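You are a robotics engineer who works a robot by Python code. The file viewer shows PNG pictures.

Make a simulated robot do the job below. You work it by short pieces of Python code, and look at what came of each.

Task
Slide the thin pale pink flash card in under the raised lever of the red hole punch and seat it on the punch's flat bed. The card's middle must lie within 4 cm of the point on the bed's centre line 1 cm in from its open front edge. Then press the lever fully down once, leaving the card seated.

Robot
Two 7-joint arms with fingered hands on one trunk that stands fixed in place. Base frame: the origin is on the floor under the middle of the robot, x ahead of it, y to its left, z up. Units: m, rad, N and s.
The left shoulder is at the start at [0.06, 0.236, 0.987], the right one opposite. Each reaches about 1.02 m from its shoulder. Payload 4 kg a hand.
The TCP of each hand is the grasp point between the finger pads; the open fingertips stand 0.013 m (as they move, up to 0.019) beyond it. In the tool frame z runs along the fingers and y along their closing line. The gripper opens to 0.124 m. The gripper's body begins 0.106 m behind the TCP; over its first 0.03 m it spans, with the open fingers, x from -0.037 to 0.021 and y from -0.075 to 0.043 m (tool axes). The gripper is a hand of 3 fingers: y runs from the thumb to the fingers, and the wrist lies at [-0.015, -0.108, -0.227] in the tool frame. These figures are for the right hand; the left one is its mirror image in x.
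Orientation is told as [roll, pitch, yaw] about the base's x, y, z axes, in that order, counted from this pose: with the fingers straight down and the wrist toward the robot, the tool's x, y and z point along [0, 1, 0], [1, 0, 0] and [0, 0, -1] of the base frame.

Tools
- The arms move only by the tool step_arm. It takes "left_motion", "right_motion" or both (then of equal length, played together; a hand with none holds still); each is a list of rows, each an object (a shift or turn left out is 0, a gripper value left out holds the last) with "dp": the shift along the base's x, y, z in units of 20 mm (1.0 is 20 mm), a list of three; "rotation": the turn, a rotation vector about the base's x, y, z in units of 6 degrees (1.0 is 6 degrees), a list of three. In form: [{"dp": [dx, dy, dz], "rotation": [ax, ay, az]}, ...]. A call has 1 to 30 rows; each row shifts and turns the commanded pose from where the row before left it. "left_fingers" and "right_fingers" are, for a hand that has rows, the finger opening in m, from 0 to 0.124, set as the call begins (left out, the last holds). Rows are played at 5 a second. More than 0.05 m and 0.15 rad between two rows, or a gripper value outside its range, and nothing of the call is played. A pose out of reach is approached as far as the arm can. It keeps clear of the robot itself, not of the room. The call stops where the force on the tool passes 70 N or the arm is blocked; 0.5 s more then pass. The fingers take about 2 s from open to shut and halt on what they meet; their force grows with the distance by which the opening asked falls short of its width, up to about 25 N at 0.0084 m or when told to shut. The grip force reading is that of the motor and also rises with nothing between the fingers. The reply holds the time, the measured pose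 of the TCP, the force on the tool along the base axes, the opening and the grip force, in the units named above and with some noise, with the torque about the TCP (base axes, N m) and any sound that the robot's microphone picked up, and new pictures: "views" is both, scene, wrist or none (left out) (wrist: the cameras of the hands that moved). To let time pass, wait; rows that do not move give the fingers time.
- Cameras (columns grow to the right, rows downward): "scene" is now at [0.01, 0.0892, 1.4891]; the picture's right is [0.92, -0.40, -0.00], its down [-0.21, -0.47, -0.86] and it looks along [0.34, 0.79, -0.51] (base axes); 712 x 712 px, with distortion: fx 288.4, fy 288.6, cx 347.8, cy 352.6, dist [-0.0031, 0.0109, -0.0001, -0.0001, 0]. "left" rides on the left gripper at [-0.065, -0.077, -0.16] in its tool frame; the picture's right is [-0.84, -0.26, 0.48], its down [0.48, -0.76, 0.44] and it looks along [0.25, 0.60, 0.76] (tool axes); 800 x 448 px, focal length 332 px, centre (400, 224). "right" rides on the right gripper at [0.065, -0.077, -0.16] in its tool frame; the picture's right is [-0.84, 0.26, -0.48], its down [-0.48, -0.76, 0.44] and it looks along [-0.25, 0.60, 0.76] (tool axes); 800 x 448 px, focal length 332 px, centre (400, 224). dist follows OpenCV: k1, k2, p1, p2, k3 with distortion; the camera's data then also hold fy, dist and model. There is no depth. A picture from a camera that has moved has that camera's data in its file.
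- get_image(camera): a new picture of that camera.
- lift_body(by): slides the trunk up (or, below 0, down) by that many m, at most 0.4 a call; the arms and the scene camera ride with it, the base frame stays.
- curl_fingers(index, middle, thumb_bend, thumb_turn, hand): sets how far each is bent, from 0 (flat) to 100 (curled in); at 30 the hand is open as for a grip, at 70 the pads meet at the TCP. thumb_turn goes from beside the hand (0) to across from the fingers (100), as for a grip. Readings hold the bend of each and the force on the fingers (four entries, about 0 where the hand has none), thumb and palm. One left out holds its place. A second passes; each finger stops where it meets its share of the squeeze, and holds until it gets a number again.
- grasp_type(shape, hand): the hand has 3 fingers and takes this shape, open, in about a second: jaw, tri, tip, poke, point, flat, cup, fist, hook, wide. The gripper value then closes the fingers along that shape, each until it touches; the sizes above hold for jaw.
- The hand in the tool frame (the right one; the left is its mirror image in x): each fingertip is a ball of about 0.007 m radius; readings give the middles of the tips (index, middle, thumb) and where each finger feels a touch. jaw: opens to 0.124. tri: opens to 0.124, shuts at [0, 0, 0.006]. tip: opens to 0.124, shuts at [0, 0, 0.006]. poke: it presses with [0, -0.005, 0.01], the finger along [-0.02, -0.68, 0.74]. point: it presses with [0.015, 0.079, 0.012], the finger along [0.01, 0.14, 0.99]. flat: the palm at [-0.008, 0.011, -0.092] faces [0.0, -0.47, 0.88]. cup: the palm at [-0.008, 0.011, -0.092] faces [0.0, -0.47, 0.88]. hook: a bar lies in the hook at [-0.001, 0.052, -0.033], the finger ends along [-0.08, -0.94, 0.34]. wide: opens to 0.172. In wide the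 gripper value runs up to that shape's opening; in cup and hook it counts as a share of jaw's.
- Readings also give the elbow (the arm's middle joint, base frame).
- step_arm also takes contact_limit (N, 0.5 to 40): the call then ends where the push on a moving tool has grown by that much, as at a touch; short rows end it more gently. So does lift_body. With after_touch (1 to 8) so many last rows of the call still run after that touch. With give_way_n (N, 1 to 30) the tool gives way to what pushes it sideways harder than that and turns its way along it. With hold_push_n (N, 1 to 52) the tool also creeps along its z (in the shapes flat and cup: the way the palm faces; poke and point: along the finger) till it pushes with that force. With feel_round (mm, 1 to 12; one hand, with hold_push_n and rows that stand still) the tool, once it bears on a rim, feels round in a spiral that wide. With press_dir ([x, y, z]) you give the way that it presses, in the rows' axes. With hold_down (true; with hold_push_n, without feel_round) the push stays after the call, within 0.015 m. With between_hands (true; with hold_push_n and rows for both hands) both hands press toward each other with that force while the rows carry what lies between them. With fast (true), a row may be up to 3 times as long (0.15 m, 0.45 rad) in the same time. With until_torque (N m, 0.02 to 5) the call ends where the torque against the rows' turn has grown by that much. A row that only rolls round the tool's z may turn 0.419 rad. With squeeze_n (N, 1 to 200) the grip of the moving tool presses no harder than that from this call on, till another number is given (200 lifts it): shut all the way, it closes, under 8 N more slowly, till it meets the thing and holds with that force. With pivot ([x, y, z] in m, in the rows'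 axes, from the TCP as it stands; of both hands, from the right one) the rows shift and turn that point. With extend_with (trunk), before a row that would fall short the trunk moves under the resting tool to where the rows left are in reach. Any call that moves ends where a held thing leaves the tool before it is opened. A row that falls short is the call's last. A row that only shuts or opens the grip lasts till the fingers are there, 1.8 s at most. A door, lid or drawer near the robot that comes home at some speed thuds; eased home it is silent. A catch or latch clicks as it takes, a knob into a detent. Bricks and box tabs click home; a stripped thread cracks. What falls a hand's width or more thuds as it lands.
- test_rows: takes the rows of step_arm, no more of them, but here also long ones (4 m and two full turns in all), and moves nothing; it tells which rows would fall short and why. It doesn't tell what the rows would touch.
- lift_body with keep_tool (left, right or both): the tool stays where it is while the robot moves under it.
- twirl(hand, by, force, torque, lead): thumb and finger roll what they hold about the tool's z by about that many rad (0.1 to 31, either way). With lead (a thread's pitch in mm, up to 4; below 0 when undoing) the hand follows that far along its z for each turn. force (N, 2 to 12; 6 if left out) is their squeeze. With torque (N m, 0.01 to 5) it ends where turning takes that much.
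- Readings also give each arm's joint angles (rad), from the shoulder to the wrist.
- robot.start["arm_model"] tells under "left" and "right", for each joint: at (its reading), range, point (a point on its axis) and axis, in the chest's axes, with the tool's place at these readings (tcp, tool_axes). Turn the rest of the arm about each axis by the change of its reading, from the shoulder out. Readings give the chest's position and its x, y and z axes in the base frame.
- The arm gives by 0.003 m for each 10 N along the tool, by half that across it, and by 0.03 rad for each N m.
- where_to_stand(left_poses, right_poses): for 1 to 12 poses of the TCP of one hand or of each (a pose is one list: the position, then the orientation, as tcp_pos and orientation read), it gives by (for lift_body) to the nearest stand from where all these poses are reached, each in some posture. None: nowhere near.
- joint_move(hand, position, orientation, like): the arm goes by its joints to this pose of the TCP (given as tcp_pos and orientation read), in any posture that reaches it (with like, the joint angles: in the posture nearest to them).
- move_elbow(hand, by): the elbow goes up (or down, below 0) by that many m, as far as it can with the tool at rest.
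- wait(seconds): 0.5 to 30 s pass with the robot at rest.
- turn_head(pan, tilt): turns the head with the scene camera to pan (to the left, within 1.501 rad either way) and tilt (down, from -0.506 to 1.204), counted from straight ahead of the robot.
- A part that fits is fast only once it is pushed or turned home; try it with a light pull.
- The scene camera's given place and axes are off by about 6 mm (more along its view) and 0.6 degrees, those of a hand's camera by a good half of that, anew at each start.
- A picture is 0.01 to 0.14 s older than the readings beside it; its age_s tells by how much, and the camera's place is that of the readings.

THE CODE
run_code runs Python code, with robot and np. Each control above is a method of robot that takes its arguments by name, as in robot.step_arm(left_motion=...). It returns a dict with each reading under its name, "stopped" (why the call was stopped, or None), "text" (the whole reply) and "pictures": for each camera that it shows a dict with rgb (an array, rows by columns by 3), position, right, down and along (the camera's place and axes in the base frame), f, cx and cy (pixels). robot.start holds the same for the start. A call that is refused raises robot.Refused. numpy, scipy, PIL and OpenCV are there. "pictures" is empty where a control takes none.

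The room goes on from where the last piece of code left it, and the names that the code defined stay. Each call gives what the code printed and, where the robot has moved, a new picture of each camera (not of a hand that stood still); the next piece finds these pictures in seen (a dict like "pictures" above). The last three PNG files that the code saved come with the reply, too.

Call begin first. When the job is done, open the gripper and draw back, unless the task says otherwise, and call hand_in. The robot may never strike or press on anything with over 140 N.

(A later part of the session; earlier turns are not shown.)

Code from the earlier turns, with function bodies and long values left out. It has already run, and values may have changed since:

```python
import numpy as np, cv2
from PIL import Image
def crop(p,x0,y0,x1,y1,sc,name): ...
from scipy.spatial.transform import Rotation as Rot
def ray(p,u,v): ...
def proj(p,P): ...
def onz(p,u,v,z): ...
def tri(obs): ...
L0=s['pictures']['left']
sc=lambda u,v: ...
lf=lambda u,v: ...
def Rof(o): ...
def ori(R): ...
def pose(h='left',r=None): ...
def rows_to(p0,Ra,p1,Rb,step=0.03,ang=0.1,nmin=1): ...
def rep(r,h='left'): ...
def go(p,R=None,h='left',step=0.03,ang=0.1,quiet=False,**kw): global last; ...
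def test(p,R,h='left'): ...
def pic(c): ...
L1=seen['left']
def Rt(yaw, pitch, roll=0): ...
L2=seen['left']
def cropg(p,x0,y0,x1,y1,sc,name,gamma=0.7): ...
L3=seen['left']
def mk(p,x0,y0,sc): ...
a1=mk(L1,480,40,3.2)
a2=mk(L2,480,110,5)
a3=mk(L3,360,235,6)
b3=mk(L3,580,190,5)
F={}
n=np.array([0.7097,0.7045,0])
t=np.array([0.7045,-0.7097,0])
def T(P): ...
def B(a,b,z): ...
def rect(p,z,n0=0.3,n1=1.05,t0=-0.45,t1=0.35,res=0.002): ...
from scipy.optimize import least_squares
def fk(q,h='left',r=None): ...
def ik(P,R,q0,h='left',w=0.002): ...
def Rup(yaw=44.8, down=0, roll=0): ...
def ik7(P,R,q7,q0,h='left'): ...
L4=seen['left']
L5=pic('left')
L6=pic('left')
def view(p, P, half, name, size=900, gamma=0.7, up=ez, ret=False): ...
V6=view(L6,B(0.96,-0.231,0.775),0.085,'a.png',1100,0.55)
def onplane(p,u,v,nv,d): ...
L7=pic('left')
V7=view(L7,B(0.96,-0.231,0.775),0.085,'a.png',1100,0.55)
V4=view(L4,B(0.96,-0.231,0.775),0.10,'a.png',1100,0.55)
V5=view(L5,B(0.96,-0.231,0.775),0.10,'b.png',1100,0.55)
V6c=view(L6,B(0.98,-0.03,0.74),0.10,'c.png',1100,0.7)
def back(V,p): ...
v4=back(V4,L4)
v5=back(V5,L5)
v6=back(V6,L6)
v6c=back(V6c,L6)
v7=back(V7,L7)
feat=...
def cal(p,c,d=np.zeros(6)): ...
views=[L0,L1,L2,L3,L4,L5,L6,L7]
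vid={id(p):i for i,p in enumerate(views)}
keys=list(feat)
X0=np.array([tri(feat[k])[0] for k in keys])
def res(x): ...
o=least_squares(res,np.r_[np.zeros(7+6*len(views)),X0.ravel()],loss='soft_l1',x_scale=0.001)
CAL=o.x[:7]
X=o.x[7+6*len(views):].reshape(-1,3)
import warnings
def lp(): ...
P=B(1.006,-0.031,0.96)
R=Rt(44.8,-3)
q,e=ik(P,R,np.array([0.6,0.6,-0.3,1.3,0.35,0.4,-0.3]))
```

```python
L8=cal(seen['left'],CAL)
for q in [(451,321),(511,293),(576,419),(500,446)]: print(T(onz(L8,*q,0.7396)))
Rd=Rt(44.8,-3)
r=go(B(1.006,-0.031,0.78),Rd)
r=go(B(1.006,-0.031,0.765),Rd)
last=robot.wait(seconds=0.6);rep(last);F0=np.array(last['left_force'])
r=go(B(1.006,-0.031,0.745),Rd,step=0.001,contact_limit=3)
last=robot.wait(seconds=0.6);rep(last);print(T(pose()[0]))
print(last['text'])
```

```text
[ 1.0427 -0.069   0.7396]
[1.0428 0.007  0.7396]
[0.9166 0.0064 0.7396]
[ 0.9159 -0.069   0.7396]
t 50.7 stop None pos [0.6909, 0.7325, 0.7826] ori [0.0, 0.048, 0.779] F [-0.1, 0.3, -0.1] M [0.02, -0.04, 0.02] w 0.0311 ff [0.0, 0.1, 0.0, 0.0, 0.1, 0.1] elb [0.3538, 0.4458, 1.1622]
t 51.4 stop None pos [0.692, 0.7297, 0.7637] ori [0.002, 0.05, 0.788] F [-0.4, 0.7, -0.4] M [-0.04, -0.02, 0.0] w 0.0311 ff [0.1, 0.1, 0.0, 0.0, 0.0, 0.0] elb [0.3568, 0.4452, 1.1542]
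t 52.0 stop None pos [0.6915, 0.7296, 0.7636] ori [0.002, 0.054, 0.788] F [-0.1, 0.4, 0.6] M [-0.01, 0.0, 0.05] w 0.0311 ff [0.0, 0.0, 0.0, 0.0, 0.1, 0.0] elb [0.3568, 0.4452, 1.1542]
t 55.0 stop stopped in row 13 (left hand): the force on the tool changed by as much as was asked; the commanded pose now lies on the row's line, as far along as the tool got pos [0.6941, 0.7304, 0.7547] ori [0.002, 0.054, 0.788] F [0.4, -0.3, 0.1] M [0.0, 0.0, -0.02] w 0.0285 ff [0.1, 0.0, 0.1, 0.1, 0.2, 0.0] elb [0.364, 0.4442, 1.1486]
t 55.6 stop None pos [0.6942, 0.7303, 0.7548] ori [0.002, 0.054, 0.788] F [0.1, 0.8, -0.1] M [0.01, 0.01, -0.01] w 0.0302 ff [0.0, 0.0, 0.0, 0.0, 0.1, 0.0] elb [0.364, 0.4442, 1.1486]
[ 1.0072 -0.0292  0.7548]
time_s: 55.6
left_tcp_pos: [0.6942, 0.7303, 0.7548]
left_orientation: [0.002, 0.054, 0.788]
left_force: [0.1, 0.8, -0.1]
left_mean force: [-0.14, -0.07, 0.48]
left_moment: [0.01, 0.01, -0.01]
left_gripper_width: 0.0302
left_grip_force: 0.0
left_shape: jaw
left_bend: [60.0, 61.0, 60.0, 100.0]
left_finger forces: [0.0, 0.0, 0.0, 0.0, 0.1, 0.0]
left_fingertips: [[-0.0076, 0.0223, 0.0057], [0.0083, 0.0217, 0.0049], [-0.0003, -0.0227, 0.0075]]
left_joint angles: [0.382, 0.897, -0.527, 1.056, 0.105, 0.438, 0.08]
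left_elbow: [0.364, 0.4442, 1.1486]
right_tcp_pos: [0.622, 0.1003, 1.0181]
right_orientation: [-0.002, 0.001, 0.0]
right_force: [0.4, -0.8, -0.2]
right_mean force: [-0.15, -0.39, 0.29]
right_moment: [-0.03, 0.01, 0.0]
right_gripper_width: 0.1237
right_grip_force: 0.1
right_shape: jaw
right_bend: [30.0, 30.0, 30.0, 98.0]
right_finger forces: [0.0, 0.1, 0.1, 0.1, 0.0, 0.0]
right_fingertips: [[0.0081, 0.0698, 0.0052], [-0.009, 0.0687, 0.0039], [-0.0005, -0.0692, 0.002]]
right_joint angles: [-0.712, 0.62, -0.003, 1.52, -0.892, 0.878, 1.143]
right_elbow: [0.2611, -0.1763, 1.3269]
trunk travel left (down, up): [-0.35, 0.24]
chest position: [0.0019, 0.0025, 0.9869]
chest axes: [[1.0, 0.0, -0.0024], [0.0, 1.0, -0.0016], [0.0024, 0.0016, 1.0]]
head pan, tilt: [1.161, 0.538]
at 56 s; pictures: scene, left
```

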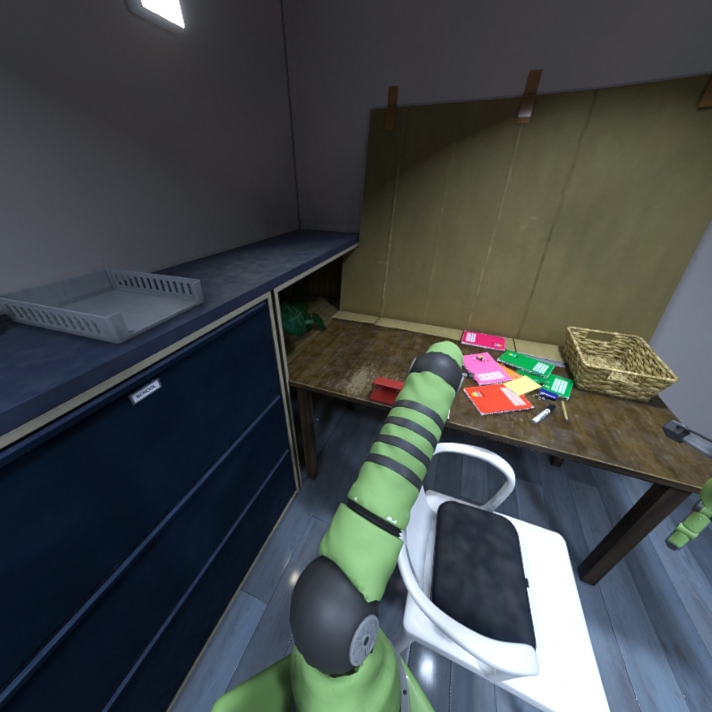

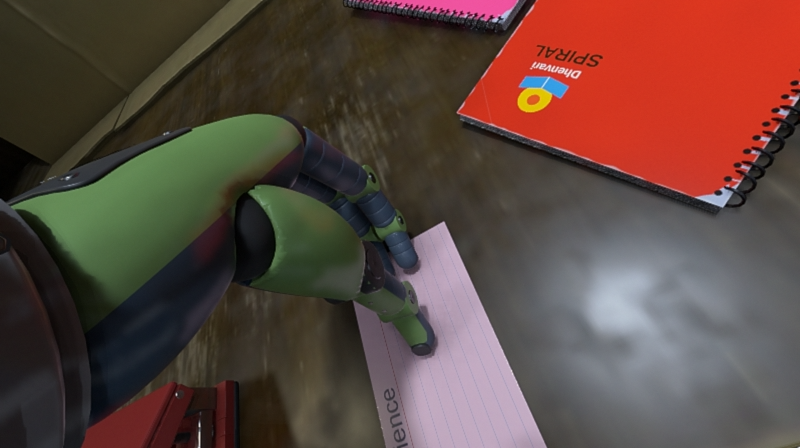

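```python
def rel(d,nrows=1,still=3,rot=None,**kw):
    global last
    rv=np.zeros(3) if rot is None else np.array(rot)
    rows=[{'dp':list(map(float,np.array(d)/nrows/0.02)),'rotation':list(map(float,rv/nrows/np.radians(6)))} for _ in range(nrows)]+[{'dp':[0,0,0]}]*still
    last=robot.step_arm(left_motion=rows,**kw); st(); return last
def st():
    r=last
    mf=r.get('left_mean force')
    print('t',r['time_s'],'stop',r['stopped'],'T',T(pose()[0]),'F',T(np.array(mf if mf is not None else r['left_force'])).round(2),'mean' if mf is not None else '','w',r['left_gripper_width'],'g',r['left_grip_force'],'ff',r['left_finger forces'],'tips',r['left_fingertips'], {k:v for k,v in r.items() if 'sound' in k or 'touch' in k or 'hear' in k})
for i in range(5):
    rel([0,0,-0.001])
    if last['left_mean force'][2]>4.5: break
```

```text
t 56.5 stop None T [ 1.0077 -0.0294  0.7545] F [0.21 0.23 1.35] mean w 0.0305 g 0.1 ff [0.8, 0.0, 0.0, 0.0, 0.4, 0.0] tips [[-0.0076, 0.0223, 0.0057], [0.0083, 0.0217, 0.0049], [-0.0003, -0.0227, 0.0075]] {'left_touch': [[-0.0086, 0.0219, 0.0128], None, [-0.0005, -0.0229, 0.0154]]}
t 57.5 stop None T [ 1.0058 -0.028   0.7548] F [ 0.72 -0.34  3.25] mean w 0.0297 g 0.1 ff [3.2, 0.0, 0.0, 0.0, 0.3, 0.0] tips [[-0.0081, 0.0217, 0.005], [0.0083, 0.0217, 0.0049], [0.001, -0.0233, 0.008]] {'left_touch': [[-0.0071, 0.021, 0.0134], None, None]}
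t 58.6 stop None T [ 1.0061 -0.0282  0.7545] F [0.11 0.37 5.13] mean w 0.0293 g 0.0 ff [4.4, 0.0, 0.0, 0.1, 0.6, 0.0] tips [[-0.0081, 0.0217, 0.005], [0.0083, 0.0217, 0.0049], [-0.0003, -0.0224, 0.0084]] {'left_touch': [[-0.0056, 0.0215, 0.0138], None, [0.0, -0.0221, 0.0154]]}
at 59 s; pictures: scene
```

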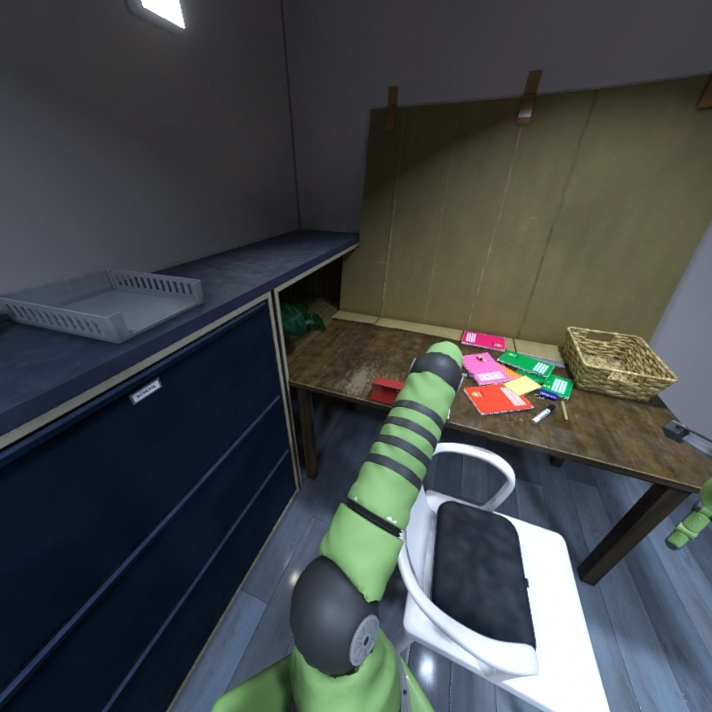

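```python
rel([0,0,-0.0003],rot=t*np.radians(1.0))
La=lp()
rel(-0.02*t,nrows=8,hold_push_n=5)
Lb=lp()
for p in (La,Lb):
    pass
def top(p,z,n0=0.82,n1=1.08,t0=-0.32,t1=0.04,res=0.0004,name=None,gamma=0.7,marks=()):
    im=rect(p,z,n0,n1,t0,t1,res); im=(255*(im/255.)**gamma).astype(np.uint8).copy()
    for a in np.arange(np.ceil(n0/0.02)*0.02,n1,0.02):
        y=int(round((n1-a)/res)); cv2.line(im,(0,y),(12,y),(255,255,0),1); cv2.putText(im,'%.2f'%a,(14,y+4),0,0.4,(255,255,0),1)
    for b in np.arange(np.ceil(t0/0.02)*0.02,t1,0.02):
        x=int(round((b-t0)/res)); cv2.line(im,(x,0),(x,12),(255,255,0),1); cv2.putText(im,'%.2f'%b,(x-18,24),0,0.35,(255,255,0),1)
    for m in marks:
        pts=np.array([[(b-t0)/res,(n1-a)/res] for a,b in m]); cv2.polylines(im,[np.round(pts).astype(np.int32)],True,(0,255,0),1)
    if name: Image.fromarray(im).save(name)
    return im
Image.fromarray(np.hstack([top(p,0.7396,t0=-0.14,t1=0.04,n0=0.88) for p in (La,Lb)])).save('a.png')
```

```text
t 60.0 stop None T [ 1.0077 -0.0301  0.7539] F [-0.92  0.36  4.62] mean w 0.0307 g 0.1 ff [2.9, 0.1, 0.0, 0.1, 1.2, 0.1] tips [[-0.0081, 0.0234, 0.0048], [0.0083, 0.0217, 0.0049], [-0.0003, -0.0224, 0.0084]] {'left_touch': [[-0.0094, 0.0233, 0.0131], None, [0.0002, -0.0233, 0.0147]]}
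t 62.6 stop None T [ 1.0058 -0.049   0.754 ] F [0.14 1.36 4.8 ] mean w 0.0302 g 0.1 ff [3.1, 0.1, 0.0, 0.1, 1.3, 0.0] tips [[-0.0084, 0.0219, 0.0056], [0.0083, 0.0217, 0.0049], [-0.0003, -0.0224, 0.0084]] {'left_touch': [[-0.0085, 0.0222, 0.0131], None, [0.0, -0.0234, 0.0138]]}
at 63 s; pictures: scene, left, a.png
```

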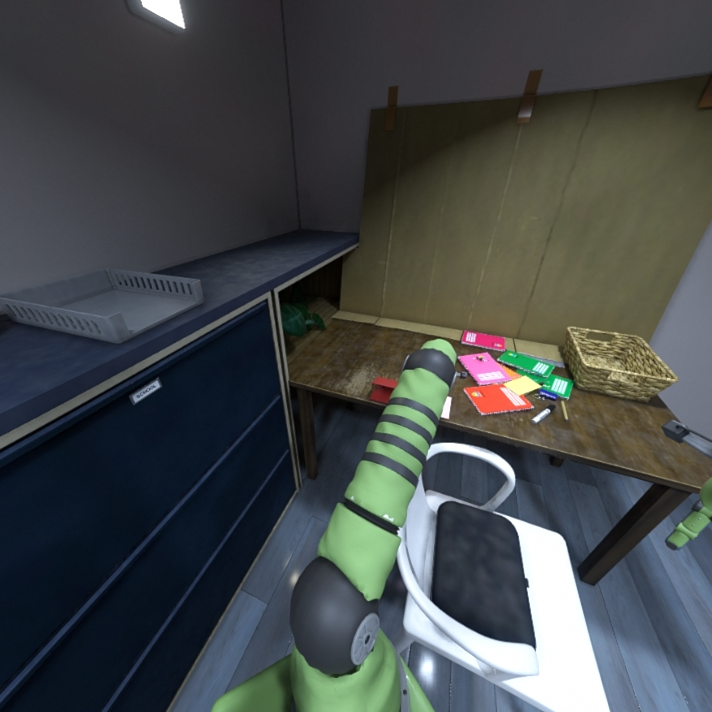

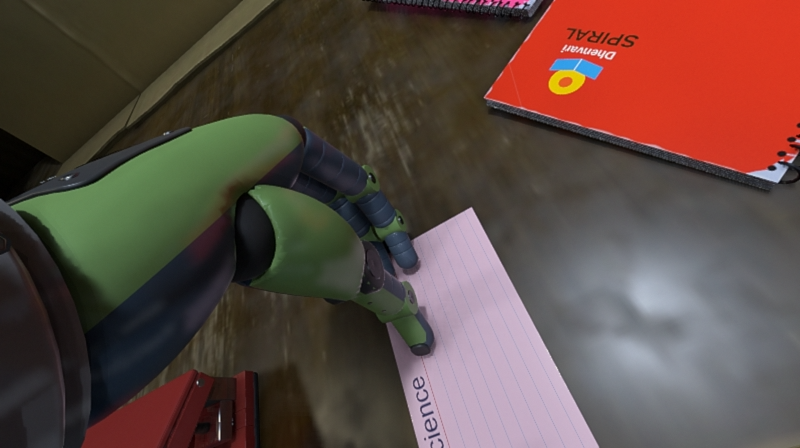

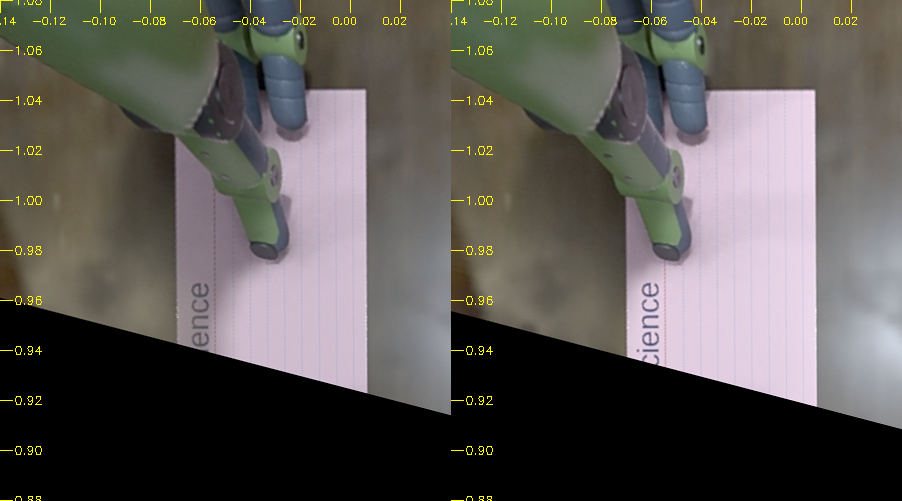

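```python
r=go(B(0.96,-0.04,0.84),Rt(44.8,0))
last=robot.grasp_type(shape='flat',hand='left'); st(); print(last['left_bend'])
La=lp(); Image.fromarray(La['rgb']).save('a.png')
```

```text
t 64.0 stop None pos [0.6513, 0.7044, 0.8389] ori [0.0, 0.001, 0.779] F [-0.7, -0.4, 0.3] M [0.0, -0.01, -0.02] w 0.0305 ff [0.1, 0.1, 0.0, 0.0, 0.0, 0.0] elb [0.3128, 0.4122, 1.2398]
t 64.9 stop None T [ 0.9582 -0.0406  0.839 ] F [ 0.43  0.56 -0.8 ]  w 0.1179 g 0.2 ff [0.0, 0.1, 0.0, 0.0, 0.0, 0.1] tips [[-0.0133, 0.1127, -0.0187], [0.0111, 0.1281, -0.0161], [-0.0544, 0.0761, -0.0523]] {}
[5.0, 2.0, 99.0, 5.0]
at 65 s; pictures: scene, left, a.png
```

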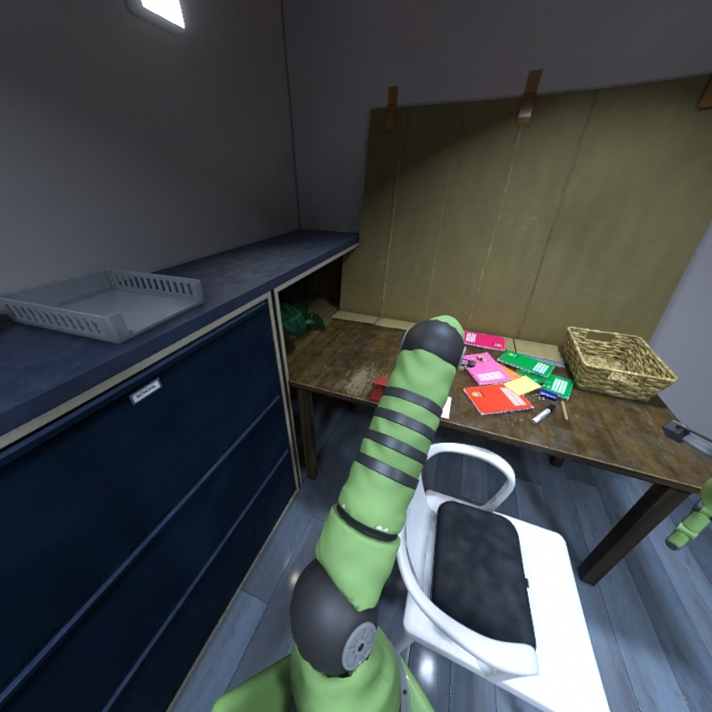

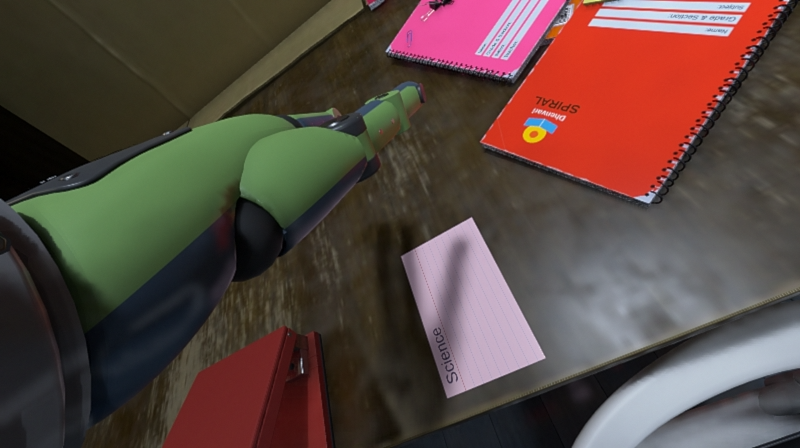

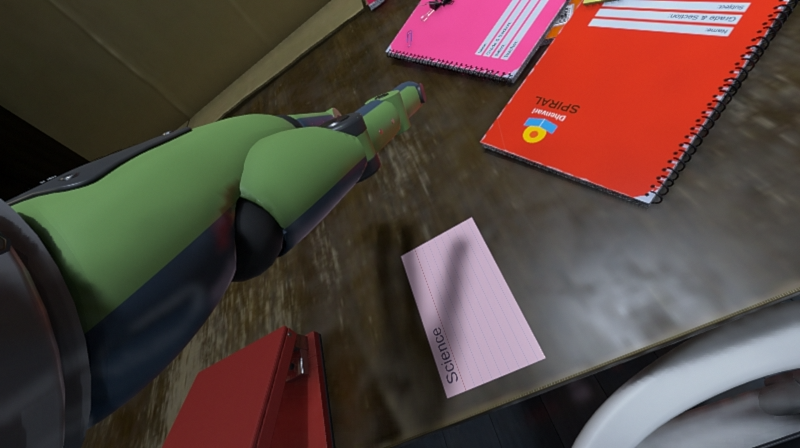

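```python
last=robot.wait(seconds=1.0); st()
tp=np.array(last['left_fingertips'])
pit=np.degrees(np.arctan2(tp[1,2]-tp[0,2],tp[1,1]-tp[0,1]));print(pit)
pit=float(np.clip(pit,0,12))
Rf=Rt(44.8,pit); mid=tp[:2].mean(0)
def tips():
    p,R=pose(); return T(p+np.array(last['left_fingertips'])@R.T)
r=go(B(1.003,-0.031,0.80)-Rf@mid,Rf); print(tips())
r=go(B(1.003,-0.031,0.762)-Rf@mid,Rf,contact_limit=4); print(tips())
r=go(B(1.003,-0.031,0.740)-Rf@mid,Rf,step=0.001,contact_limit=3); print(tips()); st()
```

```text
t 65.9 stop None T [ 0.9582 -0.0406  0.8389] F [ 0.12  0.02 -0.26] mean w 0.0001 g 0.1 ff [0.1, 0.0, 0.0, 0.1, 0.0, 0.0] tips [[-0.0123, 0.1202, -0.0274], [0.0111, 0.1334, -0.0198], [-0.0486, 0.0807, -0.0545]] {}
29.93151184050781
t 67.9 stop None pos [0.6078, 0.6472, 0.7472] ori [0.001, -0.207, 0.778] F [0.2, -0.5, -1.3] M [-0.02, 0.02, 0.03] w 0.0001 ff [0.0, 0.1, 0.1, 0.0, 0.0, 0.0] elb [0.3276, 0.3865, 1.2435]
[[ 0.9993 -0.0184  0.7987]
 [ 1.0138 -0.0417  0.794 ]
 [ 0.9549  0.0178  0.8171]]
t 69.7 stop None pos [0.6048, 0.6463, 0.7151] ori [-0.001, -0.207, 0.788] F [1.2, 0.6, 0.6] M [-0.02, -0.02, -0.01] w 0.0001 ff [0.1, 0.0, 0.1, 0.0, 0.0, 0.1] elb [0.3454, 0.3897, 1.2207]
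[[ 0.9966 -0.021   0.7666]
 [ 1.011  -0.0445  0.7619]
 [ 0.9526  0.0155  0.7851]]
t 75.1 stop stopped in row 25 (left hand): the force on the tool changed by as much as was asked; the commanded pose now lies on the row's line, as far along as the tool got pos [0.6046, 0.646, 0.6949] ori [0.002, -0.227, 0.785] F [0.7, 0.0, 2.6] M [0.24, -0.2, -0.03] w 0.0001 ff [0.1, 3.1, 0.0, 0.0, 0.0, 0.0] elb [0.3576, 0.3906, 1.2087]
[[ 0.9952 -0.0205  0.7486]
 [ 1.0086 -0.0444  0.7456]
 [ 0.9507  0.016   0.7661]]
t 75.1 stop stopped in row 25 (left hand): the force on the tool changed by as much as was asked; the commanded pose now lies on the row's line, as far along as the tool got T [ 0.8842 -0.0325  0.6949] F [0.5  0.49 2.6 ]  w 0.0001 g 0.0 ff [0.1, 3.1, 0.0, 0.0, 0.0, 0.0] tips [[-0.0123, 0.1202, -0.0274], [0.0115, 0.1327, -0.0214], [-0.0486, 0.0807, -0.0545]] {'left_touch': [None, [0.0111, 0.1323, -0.0153], None]}
at 75 s; pictures: scene, left
```

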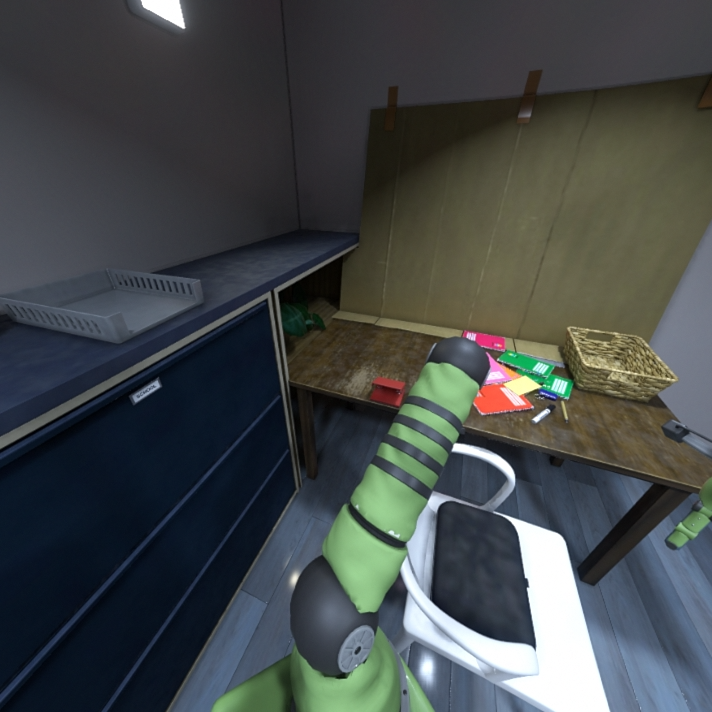

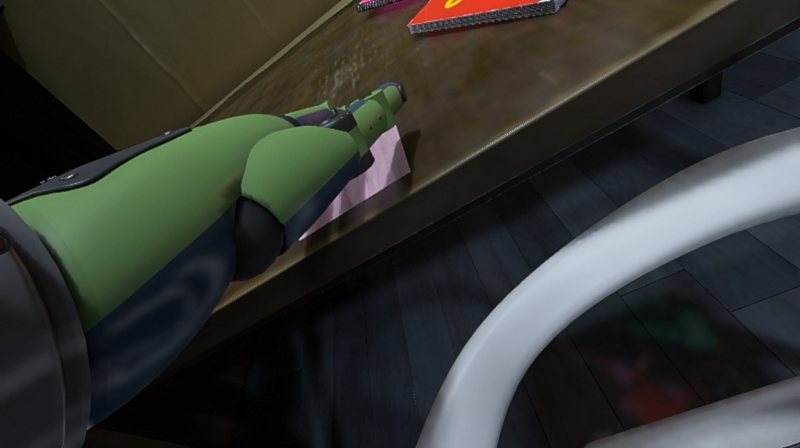

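```python
print(last['left_bend'])
last=robot.curl_fingers(index=2.5,hand='left'); st(); print(last['left_bend'],tips())
La=lp()
rel(-0.02*t,nrows=8,still=2,hold_push_n=5,press_dir=[0,0,-1]); print(tips(),last['left_orientation'])
Lb=lp()
Image.fromarray(np.hstack([top(p,0.7396,t0=-0.14,t1=0.04,n0=0.86) for p in (La,Lb)])).save('a.png')
```

```text
[0.0, 0.0, 96.0, 1.0]
t 76.6 stop None T [ 0.8844 -0.0326  0.6954] F [0.45 0.13 4.07] mean w 0.0461 g 1.7 ff [0.0, 3.8, 0.0, 0.0, 0.1, 0.0] tips [[-0.0111, 0.1225, -0.0281], [0.0111, 0.1323, -0.0201], [-0.0486, 0.0807, -0.0545]] {'left_touch': [None, [0.0108, 0.1312, -0.0156], None]}
[0.0, 0.0, 96.0, 1.0] [[ 0.9973 -0.0218  0.7506]
 [ 1.0086 -0.044   0.7452]
 [ 0.9508  0.016   0.7667]]
t 79.2 stop None T [ 0.885  -0.0526  0.6926] F [0.06 1.77 4.39] mean w 0.046 g 2.1 ff [0.0, 4.6, 0.0, 0.0, 0.0, 0.0] tips [[-0.0121, 0.1242, -0.0295], [0.0083, 0.1327, -0.0211], [-0.0486, 0.0807, -0.0545]] {'left_touch': [None, [0.0085, 0.1317, -0.0158], None]}
[[ 0.9989 -0.04    0.75  ]
 [ 1.0092 -0.0604  0.7439]
 [ 0.9508 -0.0035  0.764 ]] [0.006, -0.234, 0.779]
at 79 s; pictures: scene, left, a.png
```

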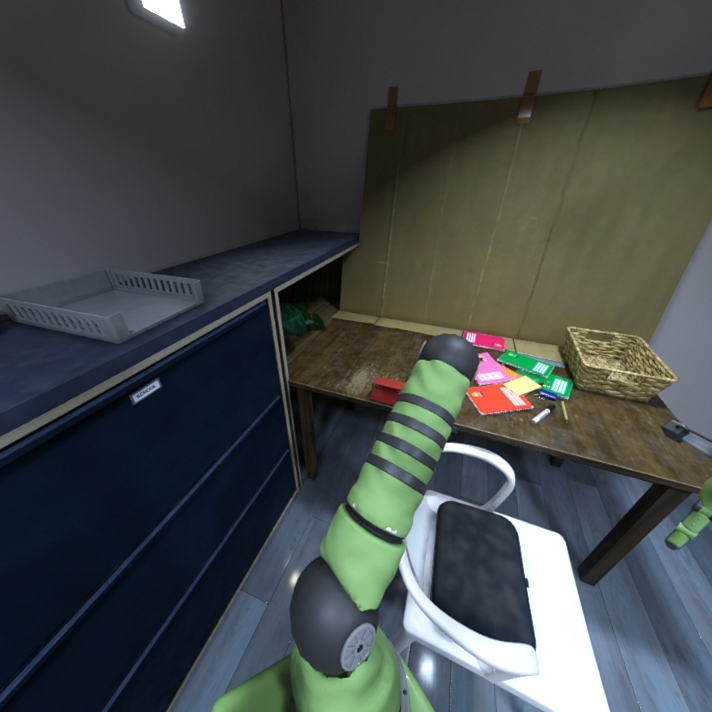

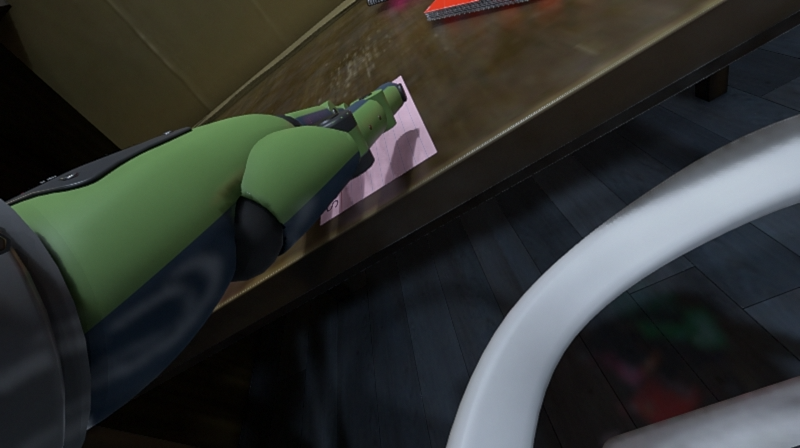

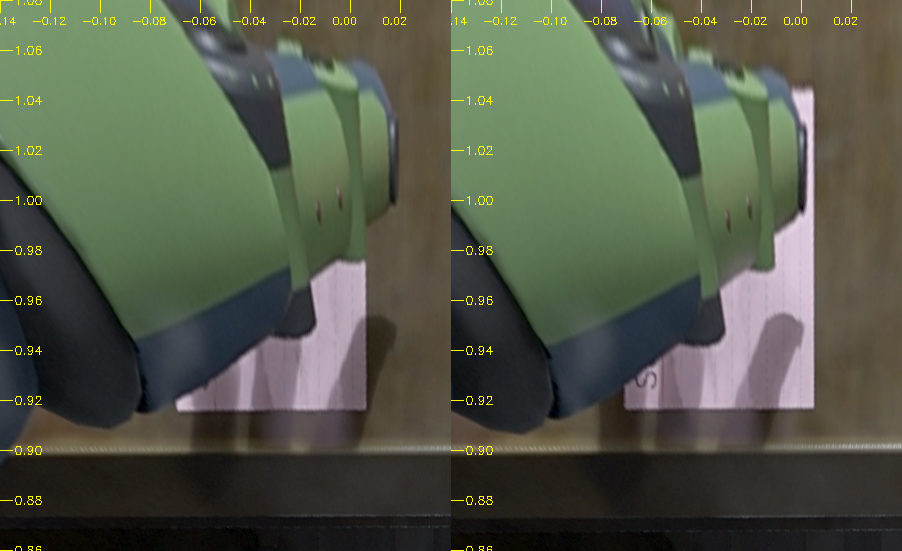

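```python
def cardc(p,z=0.7396,**kw):
    return top(p,z,**kw)
rel([0,0,0.012],nrows=2)
last=robot.curl_fingers(index=6,hand='left'); st(); print(tips())
rel(0.028*t+0.005*n,nrows=3); print(tips())
for i in range(14):
    rel([0,0,-0.001],still=1)
    if sum(last['left_finger forces'][:2])>0.9: break
print(tips())
La=lp()
rel(-0.015*n,nrows=8,still=2); print(tips(),last['left_orientation'])
Lb=lp()
Image.fromarray(np.hstack([top(p,0.7396,t0=-0.14,t1=0.04,n0=0.86) for p in (La,Lb)])).save('a.png')
```

```text
t 80.4 stop None T [ 0.8846 -0.0528  0.7035] F [ 0.01 -0.31  0.2 ] mean w 0.0454 g 0.0 ff [0.1, 0.0, 0.0, 0.0, 0.1, 0.0] tips [[-0.0121, 0.1181, -0.0232], [0.011, 0.1289, -0.0171], [-0.0486, 0.0807, -0.0545]] {}
t 81.3 stop None T [ 0.8849 -0.0528  0.704 ] F [0.01 0.08 0.43] mean w 0.0453 g 0.8 ff [1.3, 0.0, 0.0, 0.0, 0.0, 0.0] tips [[-0.0102, 0.1119, -0.0183], [0.011, 0.1289, -0.0171], [-0.0486, 0.0807, -0.0545]] {'left_touch': [[-0.0103, 0.111, -0.0123], None, None]}
[[ 0.99   -0.0422  0.7464]
 [ 1.007  -0.0634  0.7489]
 [ 0.9515 -0.004   0.7749]]
t 83.1 stop None T [ 0.8897 -0.0234  0.7031] F [0.15 0.02 0.48] mean w 0.0457 g 1.2 ff [2.2, 0.0, 0.0, 0.0, 0.1, 0.0] tips [[-0.0103, 0.1117, -0.0171], [0.011, 0.1289, -0.0171], [-0.0486, 0.0807, -0.0545]] {'left_touch': [[-0.0106, 0.1113, -0.0118], None, None]}
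[[ 0.9948 -0.0126  0.7445]
 [ 1.0117 -0.0338  0.7483]
 [ 0.9562  0.0256  0.7741]]
t 84.1 stop None T [ 0.8902 -0.0238  0.702 ] F [0.   0.28 1.1 ]  w 0.0441 g 0.3 ff [0.4, 0.7, 0.1, 0.0, 0.1, 0.0] tips [[-0.013, 0.1142, -0.0206], [0.011, 0.1289, -0.0171], [-0.0486, 0.0807, -0.0545]] {'left_touch': [[-0.0129, 0.1131, -0.014], [0.0113, 0.1285, -0.0105], None]}
[[ 0.9973 -0.011   0.7467]
 [ 1.0123 -0.0351  0.7466]
 [ 0.9574  0.0249  0.7724]]
t 86.8 stop None T [ 0.875  -0.0243  0.7049] F [ 0.06 -0.19  1.7 ] mean w 0.044 g 1.4 ff [2.6, 0.0, 0.0, 0.0, 0.1, 0.0] tips [[-0.0131, 0.1104, -0.0166], [0.011, 0.1289, -0.0171], [-0.0486, 0.0807, -0.0545]] {'left_touch': [[-0.0129, 0.1096, -0.012], None, None]}
[[ 0.9791 -0.0117  0.7456]
 [ 0.9968 -0.0359  0.7502]
 [ 0.9419  0.024   0.7759]] [0.001, -0.224, 0.787]
at 87 s; pictures: scene, left, a.png
```

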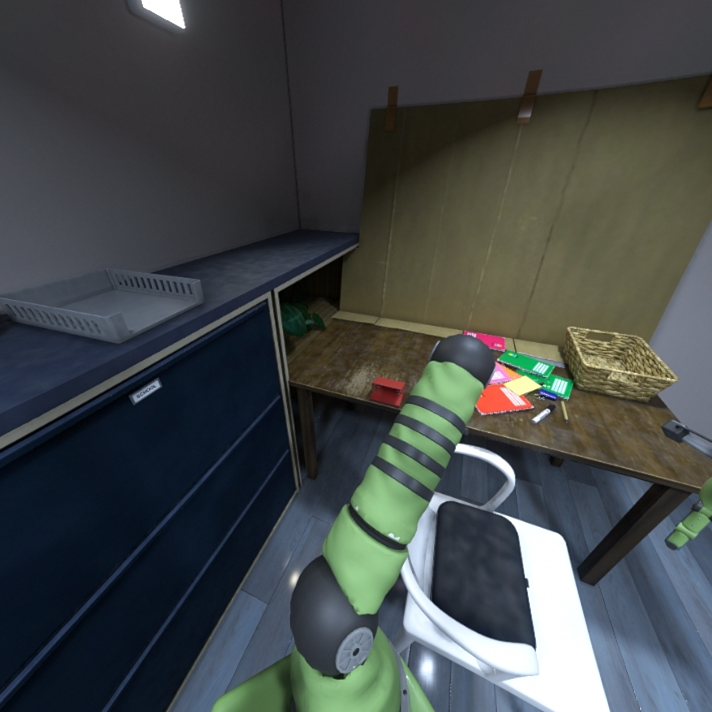

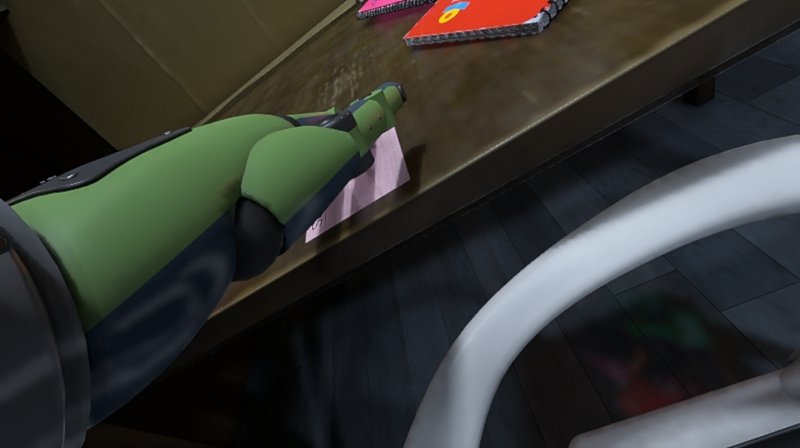

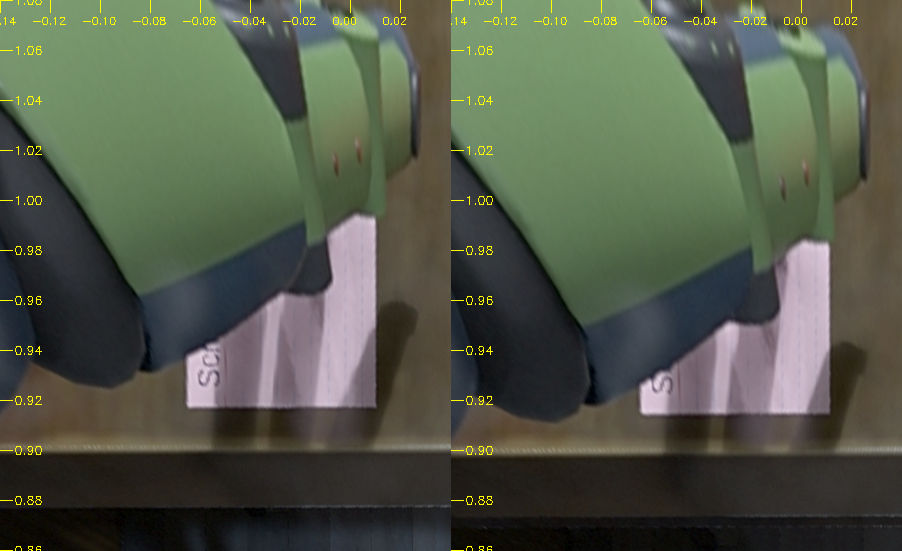

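```python
rel([0,0,-0.0015],still=1)
La=lp(); print(tips())
rel(-0.024*t,nrows=1,still=2); print(tips(),last['left_orientation'])
Lb=lp()
Image.fromarray(np.hstack([top(p,0.7396,t0=-0.14,t1=0.04,n0=0.86) for p in (La,Lb)])).save('a.png')
```

```text
t 87.8 stop None T [ 0.8752 -0.0256  0.7043] F [ 0.21 -1.63  4.2 ]  w 0.0435 g 2.2 ff [4.6, 0.1, 0.0, 0.0, 0.1, 0.0] tips [[-0.0149, 0.1118, -0.0172], [0.011, 0.1289, -0.0171], [-0.0486, 0.0807, -0.0545]] {'left_touch': [[-0.0145, 0.1106, -0.012], None, None]}
[[ 0.9802 -0.0113  0.7466]
 [ 0.9967 -0.0373  0.7505]
 [ 0.9416  0.0227  0.7757]]
t 89.1 stop None T [ 0.8731 -0.05    0.7027] F [ 0.18 -0.58  3.44] mean w 0.0424 g 2.2 ff [4.7, 0.0, 0.1, 0.0, 0.0, 0.1] tips [[-0.0171, 0.1109, -0.0162], [0.011, 0.1289, -0.0171], [-0.0486, 0.0807, -0.0545]] {'left_touch': [[-0.0173, 0.1102, -0.0117], None, None]}
[[ 0.9775 -0.0339  0.744 ]
 [ 0.9945 -0.0621  0.749 ]
 [ 0.9396 -0.002   0.7743]] [0.0, -0.232, 0.791]
at 89 s; pictures: scene, left, a.png
```

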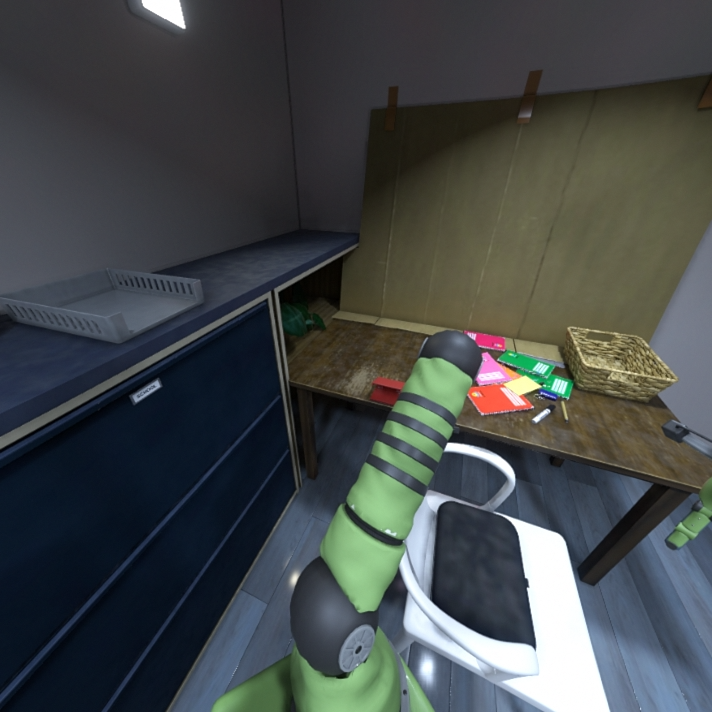

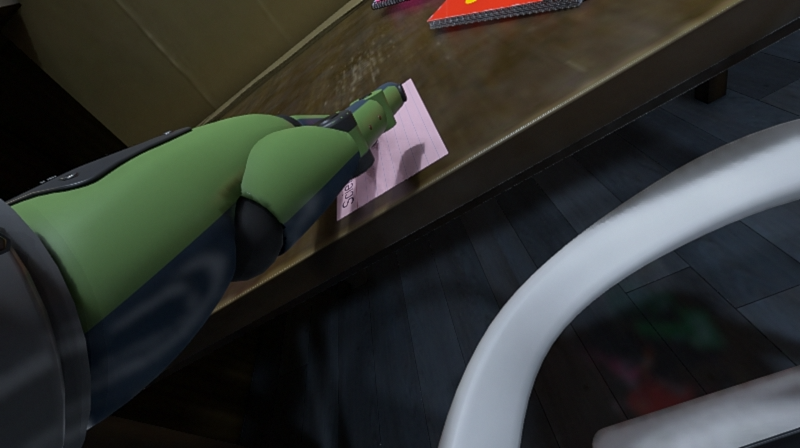

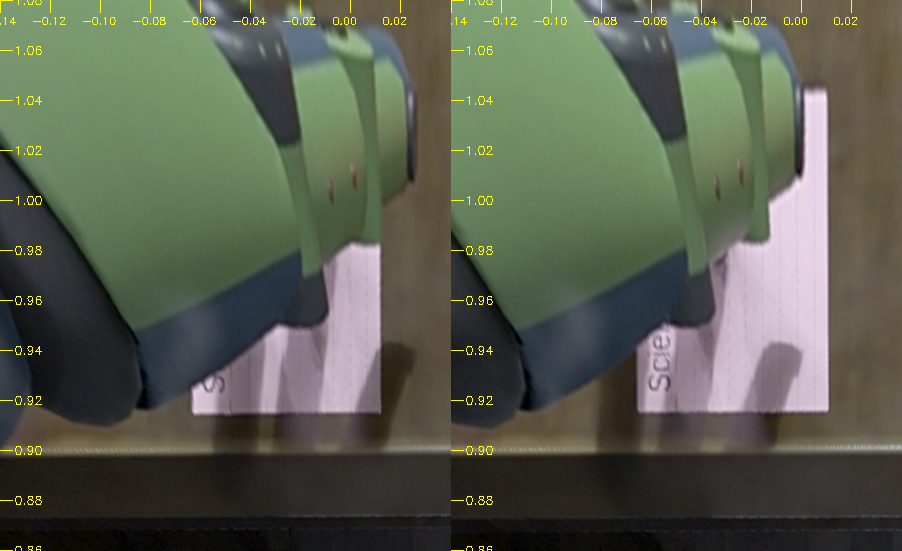

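```python
r=go(B(0.90,-0.03,0.78),Rf)
r=go(B(0.98,0.03,0.84),Rt(40,0))
last=robot.grasp_type(shape='jaw',hand='left'); st()
rel([0,0,0],still=8,left_fingers=0.065)
La=lp(); top(La,0.7396,t0=-0.20,t1=0.10,n0=0.86,name='a.png')
```

```text
t 90.3 stop None pos [0.6211, 0.6554, 0.7776] ori [0.001, -0.198, 0.773] F [-1.0, -0.6, -1.0] M [0.03, -0.02, -0.01] w 0.0455 ff [0.0, 0.1, 0.0, 0.1, 0.1, 0.0] elb [0.3221, 0.3814, 1.2531]
t 91.8 stop None pos [0.712, 0.6676, 0.8439] ori [0.002, 0.006, 0.694] F [0.0, 1.3, -0.3] M [0.0, 0.02, -0.01] w 0.0455 ff [0.0, 0.0, 0.1, 0.0, 0.0, 0.0] elb [0.3436, 0.4026, 1.2142]
t 92.7 stop None T [0.9763 0.0287 0.8422] F [ 0.92 -0.36 -0.2 ]  w 0.1186 g 0.1 ff [0.0, 0.0, 0.0, 0.0, 0.1, 0.0] tips [[-0.0084, 0.0697, 0.0049], [0.0091, 0.0745, 0.0063], [-0.0078, -0.0633, 0.0045]] {}
t 96.0 stop None T [0.9763 0.0287 0.8423] F [-0.05  0.01 -0.07] mean w 0.0653 g 0.1 ff [0.0, 0.1, 0.0, 0.0, 0.0, 0.1] tips [[-0.0078, 0.0392, 0.0055], [0.0083, 0.0409, 0.005], [-0.0001, -0.0398, 0.0061]] {}
at 96 s; pictures: scene, left, a.png
```

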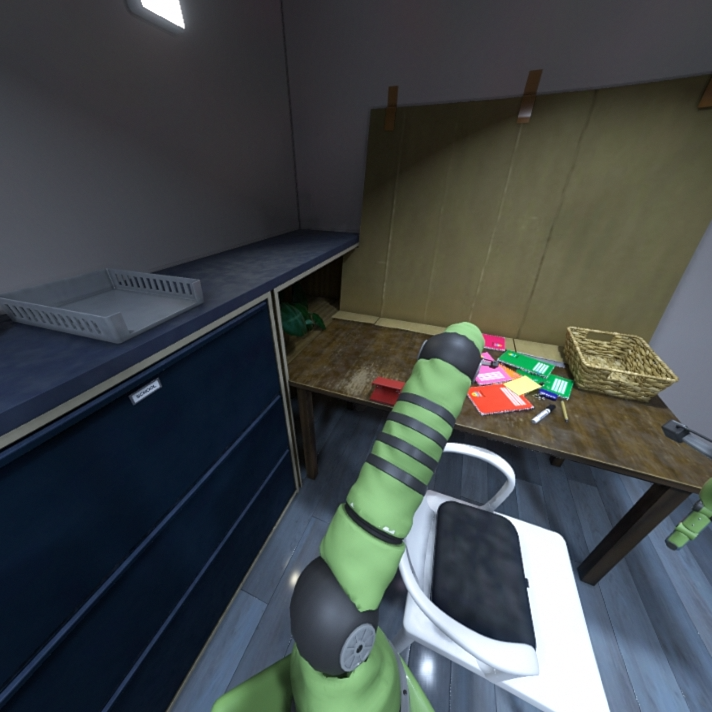

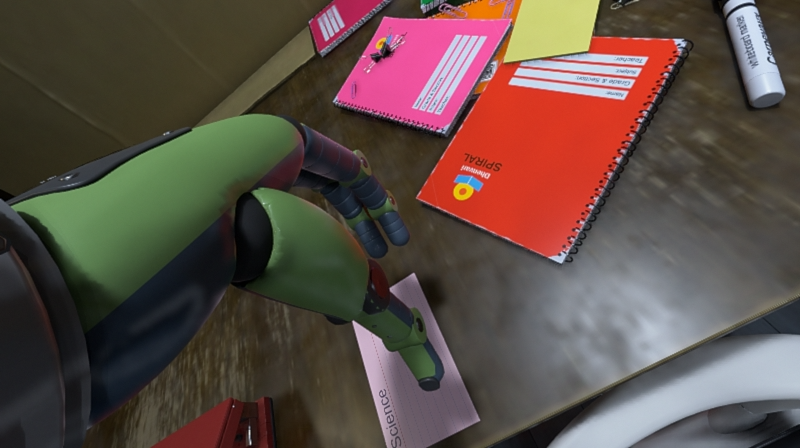

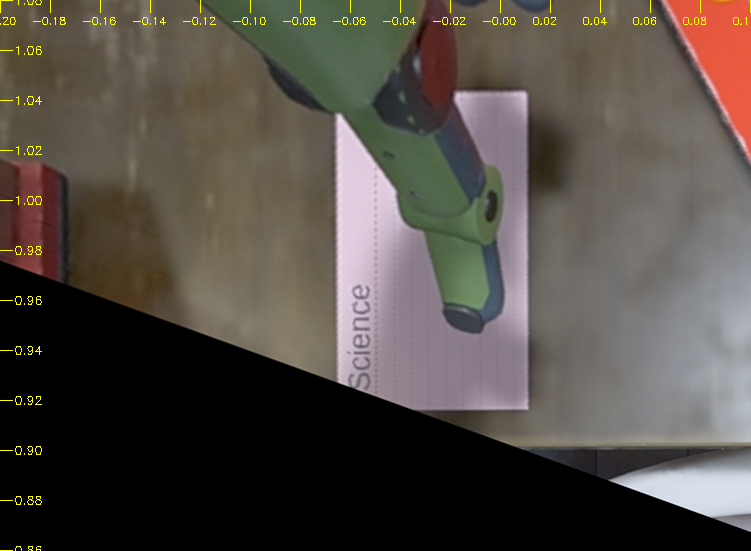

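```python
tp=np.array(last['left_fingertips'])
def f(x):
    Q=T(tp@Rt(x[0],x[1],-7).T); return [Q[1,1]-Q[2,1],Q[1,2]-Q[2,2]-0.0005]
x=least_squares(lambda x:1000*np.array(f(x)),[39,0]).x;print(x)
Rp=Rt(x[0],x[1],-7);print(T(tp@Rp.T))
mid=tp[1:].mean(0)
r=go(B(0.980,0.024,0.775)-Rp@mid,Rp); print(tips())
r=go(B(0.980,0.024,0.754)-Rp@mid,Rp,contact_limit=4); print(tips())
r=go(B(0.980,0.024,0.740)-Rp@mid,Rp,step=0.001,contact_limit=3); print(tips()); st()
rel([0,0,-0.0015]); print(tips())
```

```text
[38.7589  0.309 ]
[[ 0.0381  0.0125 -0.0043]
 [ 0.0415 -0.0033 -0.0058]
 [-0.0396 -0.0033 -0.0063]]
t 97.2 stop None pos [0.7151, 0.6714, 0.779] ori [-0.121, -0.007, 0.682] F [0.0, 0.1, 0.5] M [0.03, 0.01, -0.02] w 0.0657 ff [0.0, 0.0, 0.0, 0.0, 0.0, 0.1] elb [0.335, 0.4427, 1.1866]
[[1.0187 0.0396 0.7748]
 [1.022  0.0238 0.7733]
 [0.9409 0.0242 0.7727]]
t 98.4 stop None pos [0.7133, 0.6704, 0.7609] ori [-0.122, -0.005, 0.674] F [0.1, 1.2, -0.7] M [0.01, 0.03, 0.02] w 0.0657 ff [0.0, 0.0, 0.0, 0.0, 0.0, 0.1] elb [0.3373, 0.4505, 1.1793]
[[1.0166 0.0393 0.7566]
 [1.02   0.0236 0.7551]
 [0.9389 0.0233 0.7547]]
t 101.2 stop stopped in row 11 (left hand): the force on the tool changed by as much as was asked; the commanded pose now lies on the row's line, as far along as the tool got pos [0.7165, 0.6718, 0.7538] ori [-0.122, -0.008, 0.673] F [-0.1, 1.1, 1.9] M [0.03, -0.01, 0.04] w 0.0639 ff [0.0, 1.3, 0.0, 0.1, 0.2, 0.0] elb [0.34, 0.4516, 1.1712]
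[[1.0199 0.0406 0.7496]
 [1.0218 0.0234 0.7485]
 [0.9422 0.0245 0.7474]]
t 101.2 stop stopped in row 11 (left hand): the force on the tool changed by as much as was asked; the commanded pose now lies on the row's line, as far along as the tool got T [0.9818 0.028  0.7538] F [ 0.7  -0.85  1.9 ]  w 0.0639 g 0.1 ff [0.0, 1.3, 0.0, 0.1, 0.2, 0.0] tips [[-0.0078, 0.0392, 0.0055], [0.0095, 0.0392, 0.0045], [-0.0001, -0.0398, 0.0061]] {'left_touch': [None, [0.0134, 0.0374, 0.0134], None]}
t 102.1 stop None T [0.9816 0.0281 0.7538] F [-0.53 -1.11  3.15] mean w 0.0656 g 0.0 ff [0.1, 2.2, 0.0, 0.0, 0.5, 0.0] tips [[-0.0078, 0.0392, 0.0055], [0.0087, 0.0393, 0.0043], [-0.0006, -0.0404, 0.0057]] {'left_touch': [None, [0.0125, 0.0381, 0.0127], [0.0006, -0.0409, 0.0144]]}
[[1.0198 0.0407 0.7497]
 [1.0216 0.0243 0.7489]
 [0.9414 0.0251 0.7478]]
at 102 s; pictures: scene, left
```

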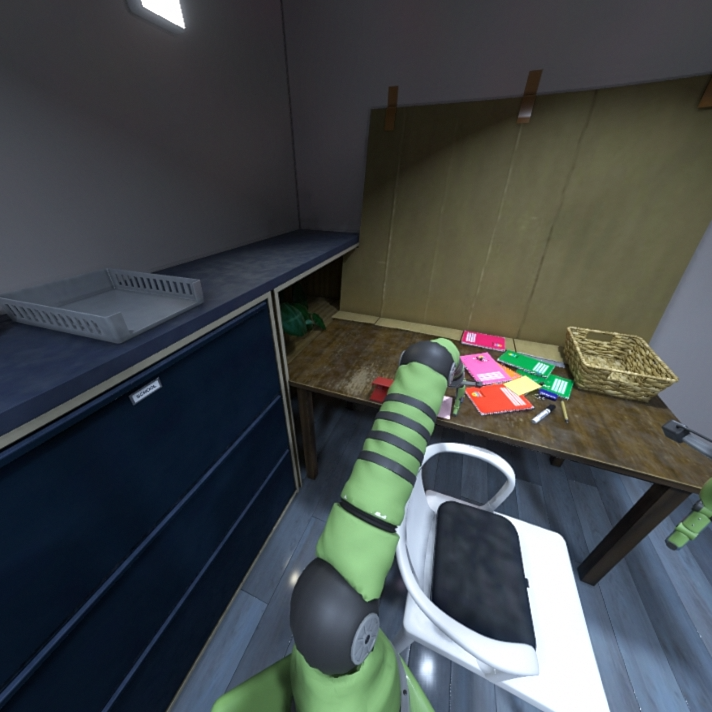

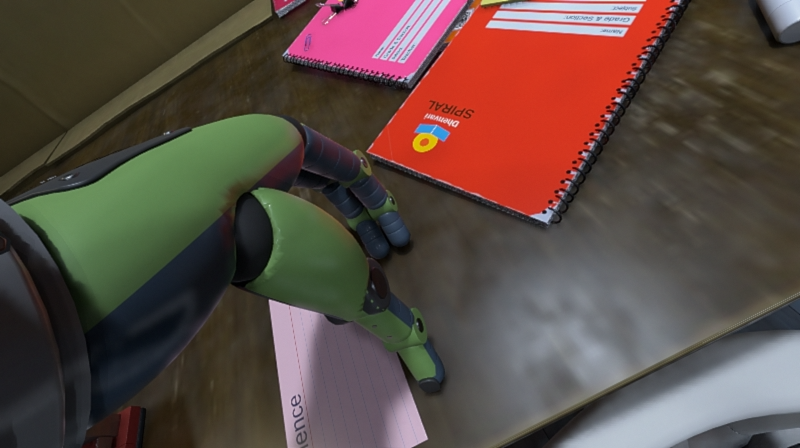

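```python
rel([0,0,-0.0005],rot=t*np.radians(0.7))
La=lp()
rel(-0.025*t,nrows=22,still=2,hold_push_n=5,press_dir=[0,0,-1]); print(tips(),last['left_orientation'])
Lb=lp()
Image.fromarray(np.hstack([top(p,0.7396,t0=-0.14,t1=0.06,n0=0.88) for p in (La,Lb)])).save('a.png')
```

```text
t 103.0 stop None T [0.9816 0.0283 0.7542] F [-0.69 -0.15  2.96] mean w 0.0662 g 0.0 ff [0.0, 1.9, 0.1, 0.0, 1.7, 0.0] tips [[-0.0078, 0.0392, 0.0055], [0.0087, 0.0393, 0.0043], [-0.0006, -0.0404, 0.0057]] {'left_touch': [None, [0.0139, 0.0389, 0.013], [0.0008, -0.0413, 0.0129]]}
t 108.1 stop None T [0.981  0.0049 0.755 ] F [0.17 1.34 4.74] mean w 0.0658 g 0.1 ff [0.0, 2.4, 0.0, 0.0, 2.1, 0.0] tips [[-0.0078, 0.0392, 0.0055], [0.0087, 0.0393, 0.0043], [0.0007, -0.0407, 0.006]] {'left_touch': [None, [0.0144, 0.0378, 0.0132], [0.0013, -0.0428, 0.0119]]}
[[1.0192 0.0176 0.7515]
 [1.0211 0.0011 0.7506]
 [0.9407 0.0006 0.7479]] [-0.126, -0.025, 0.674]
at 108 s; pictures: scene, left, a.png
```

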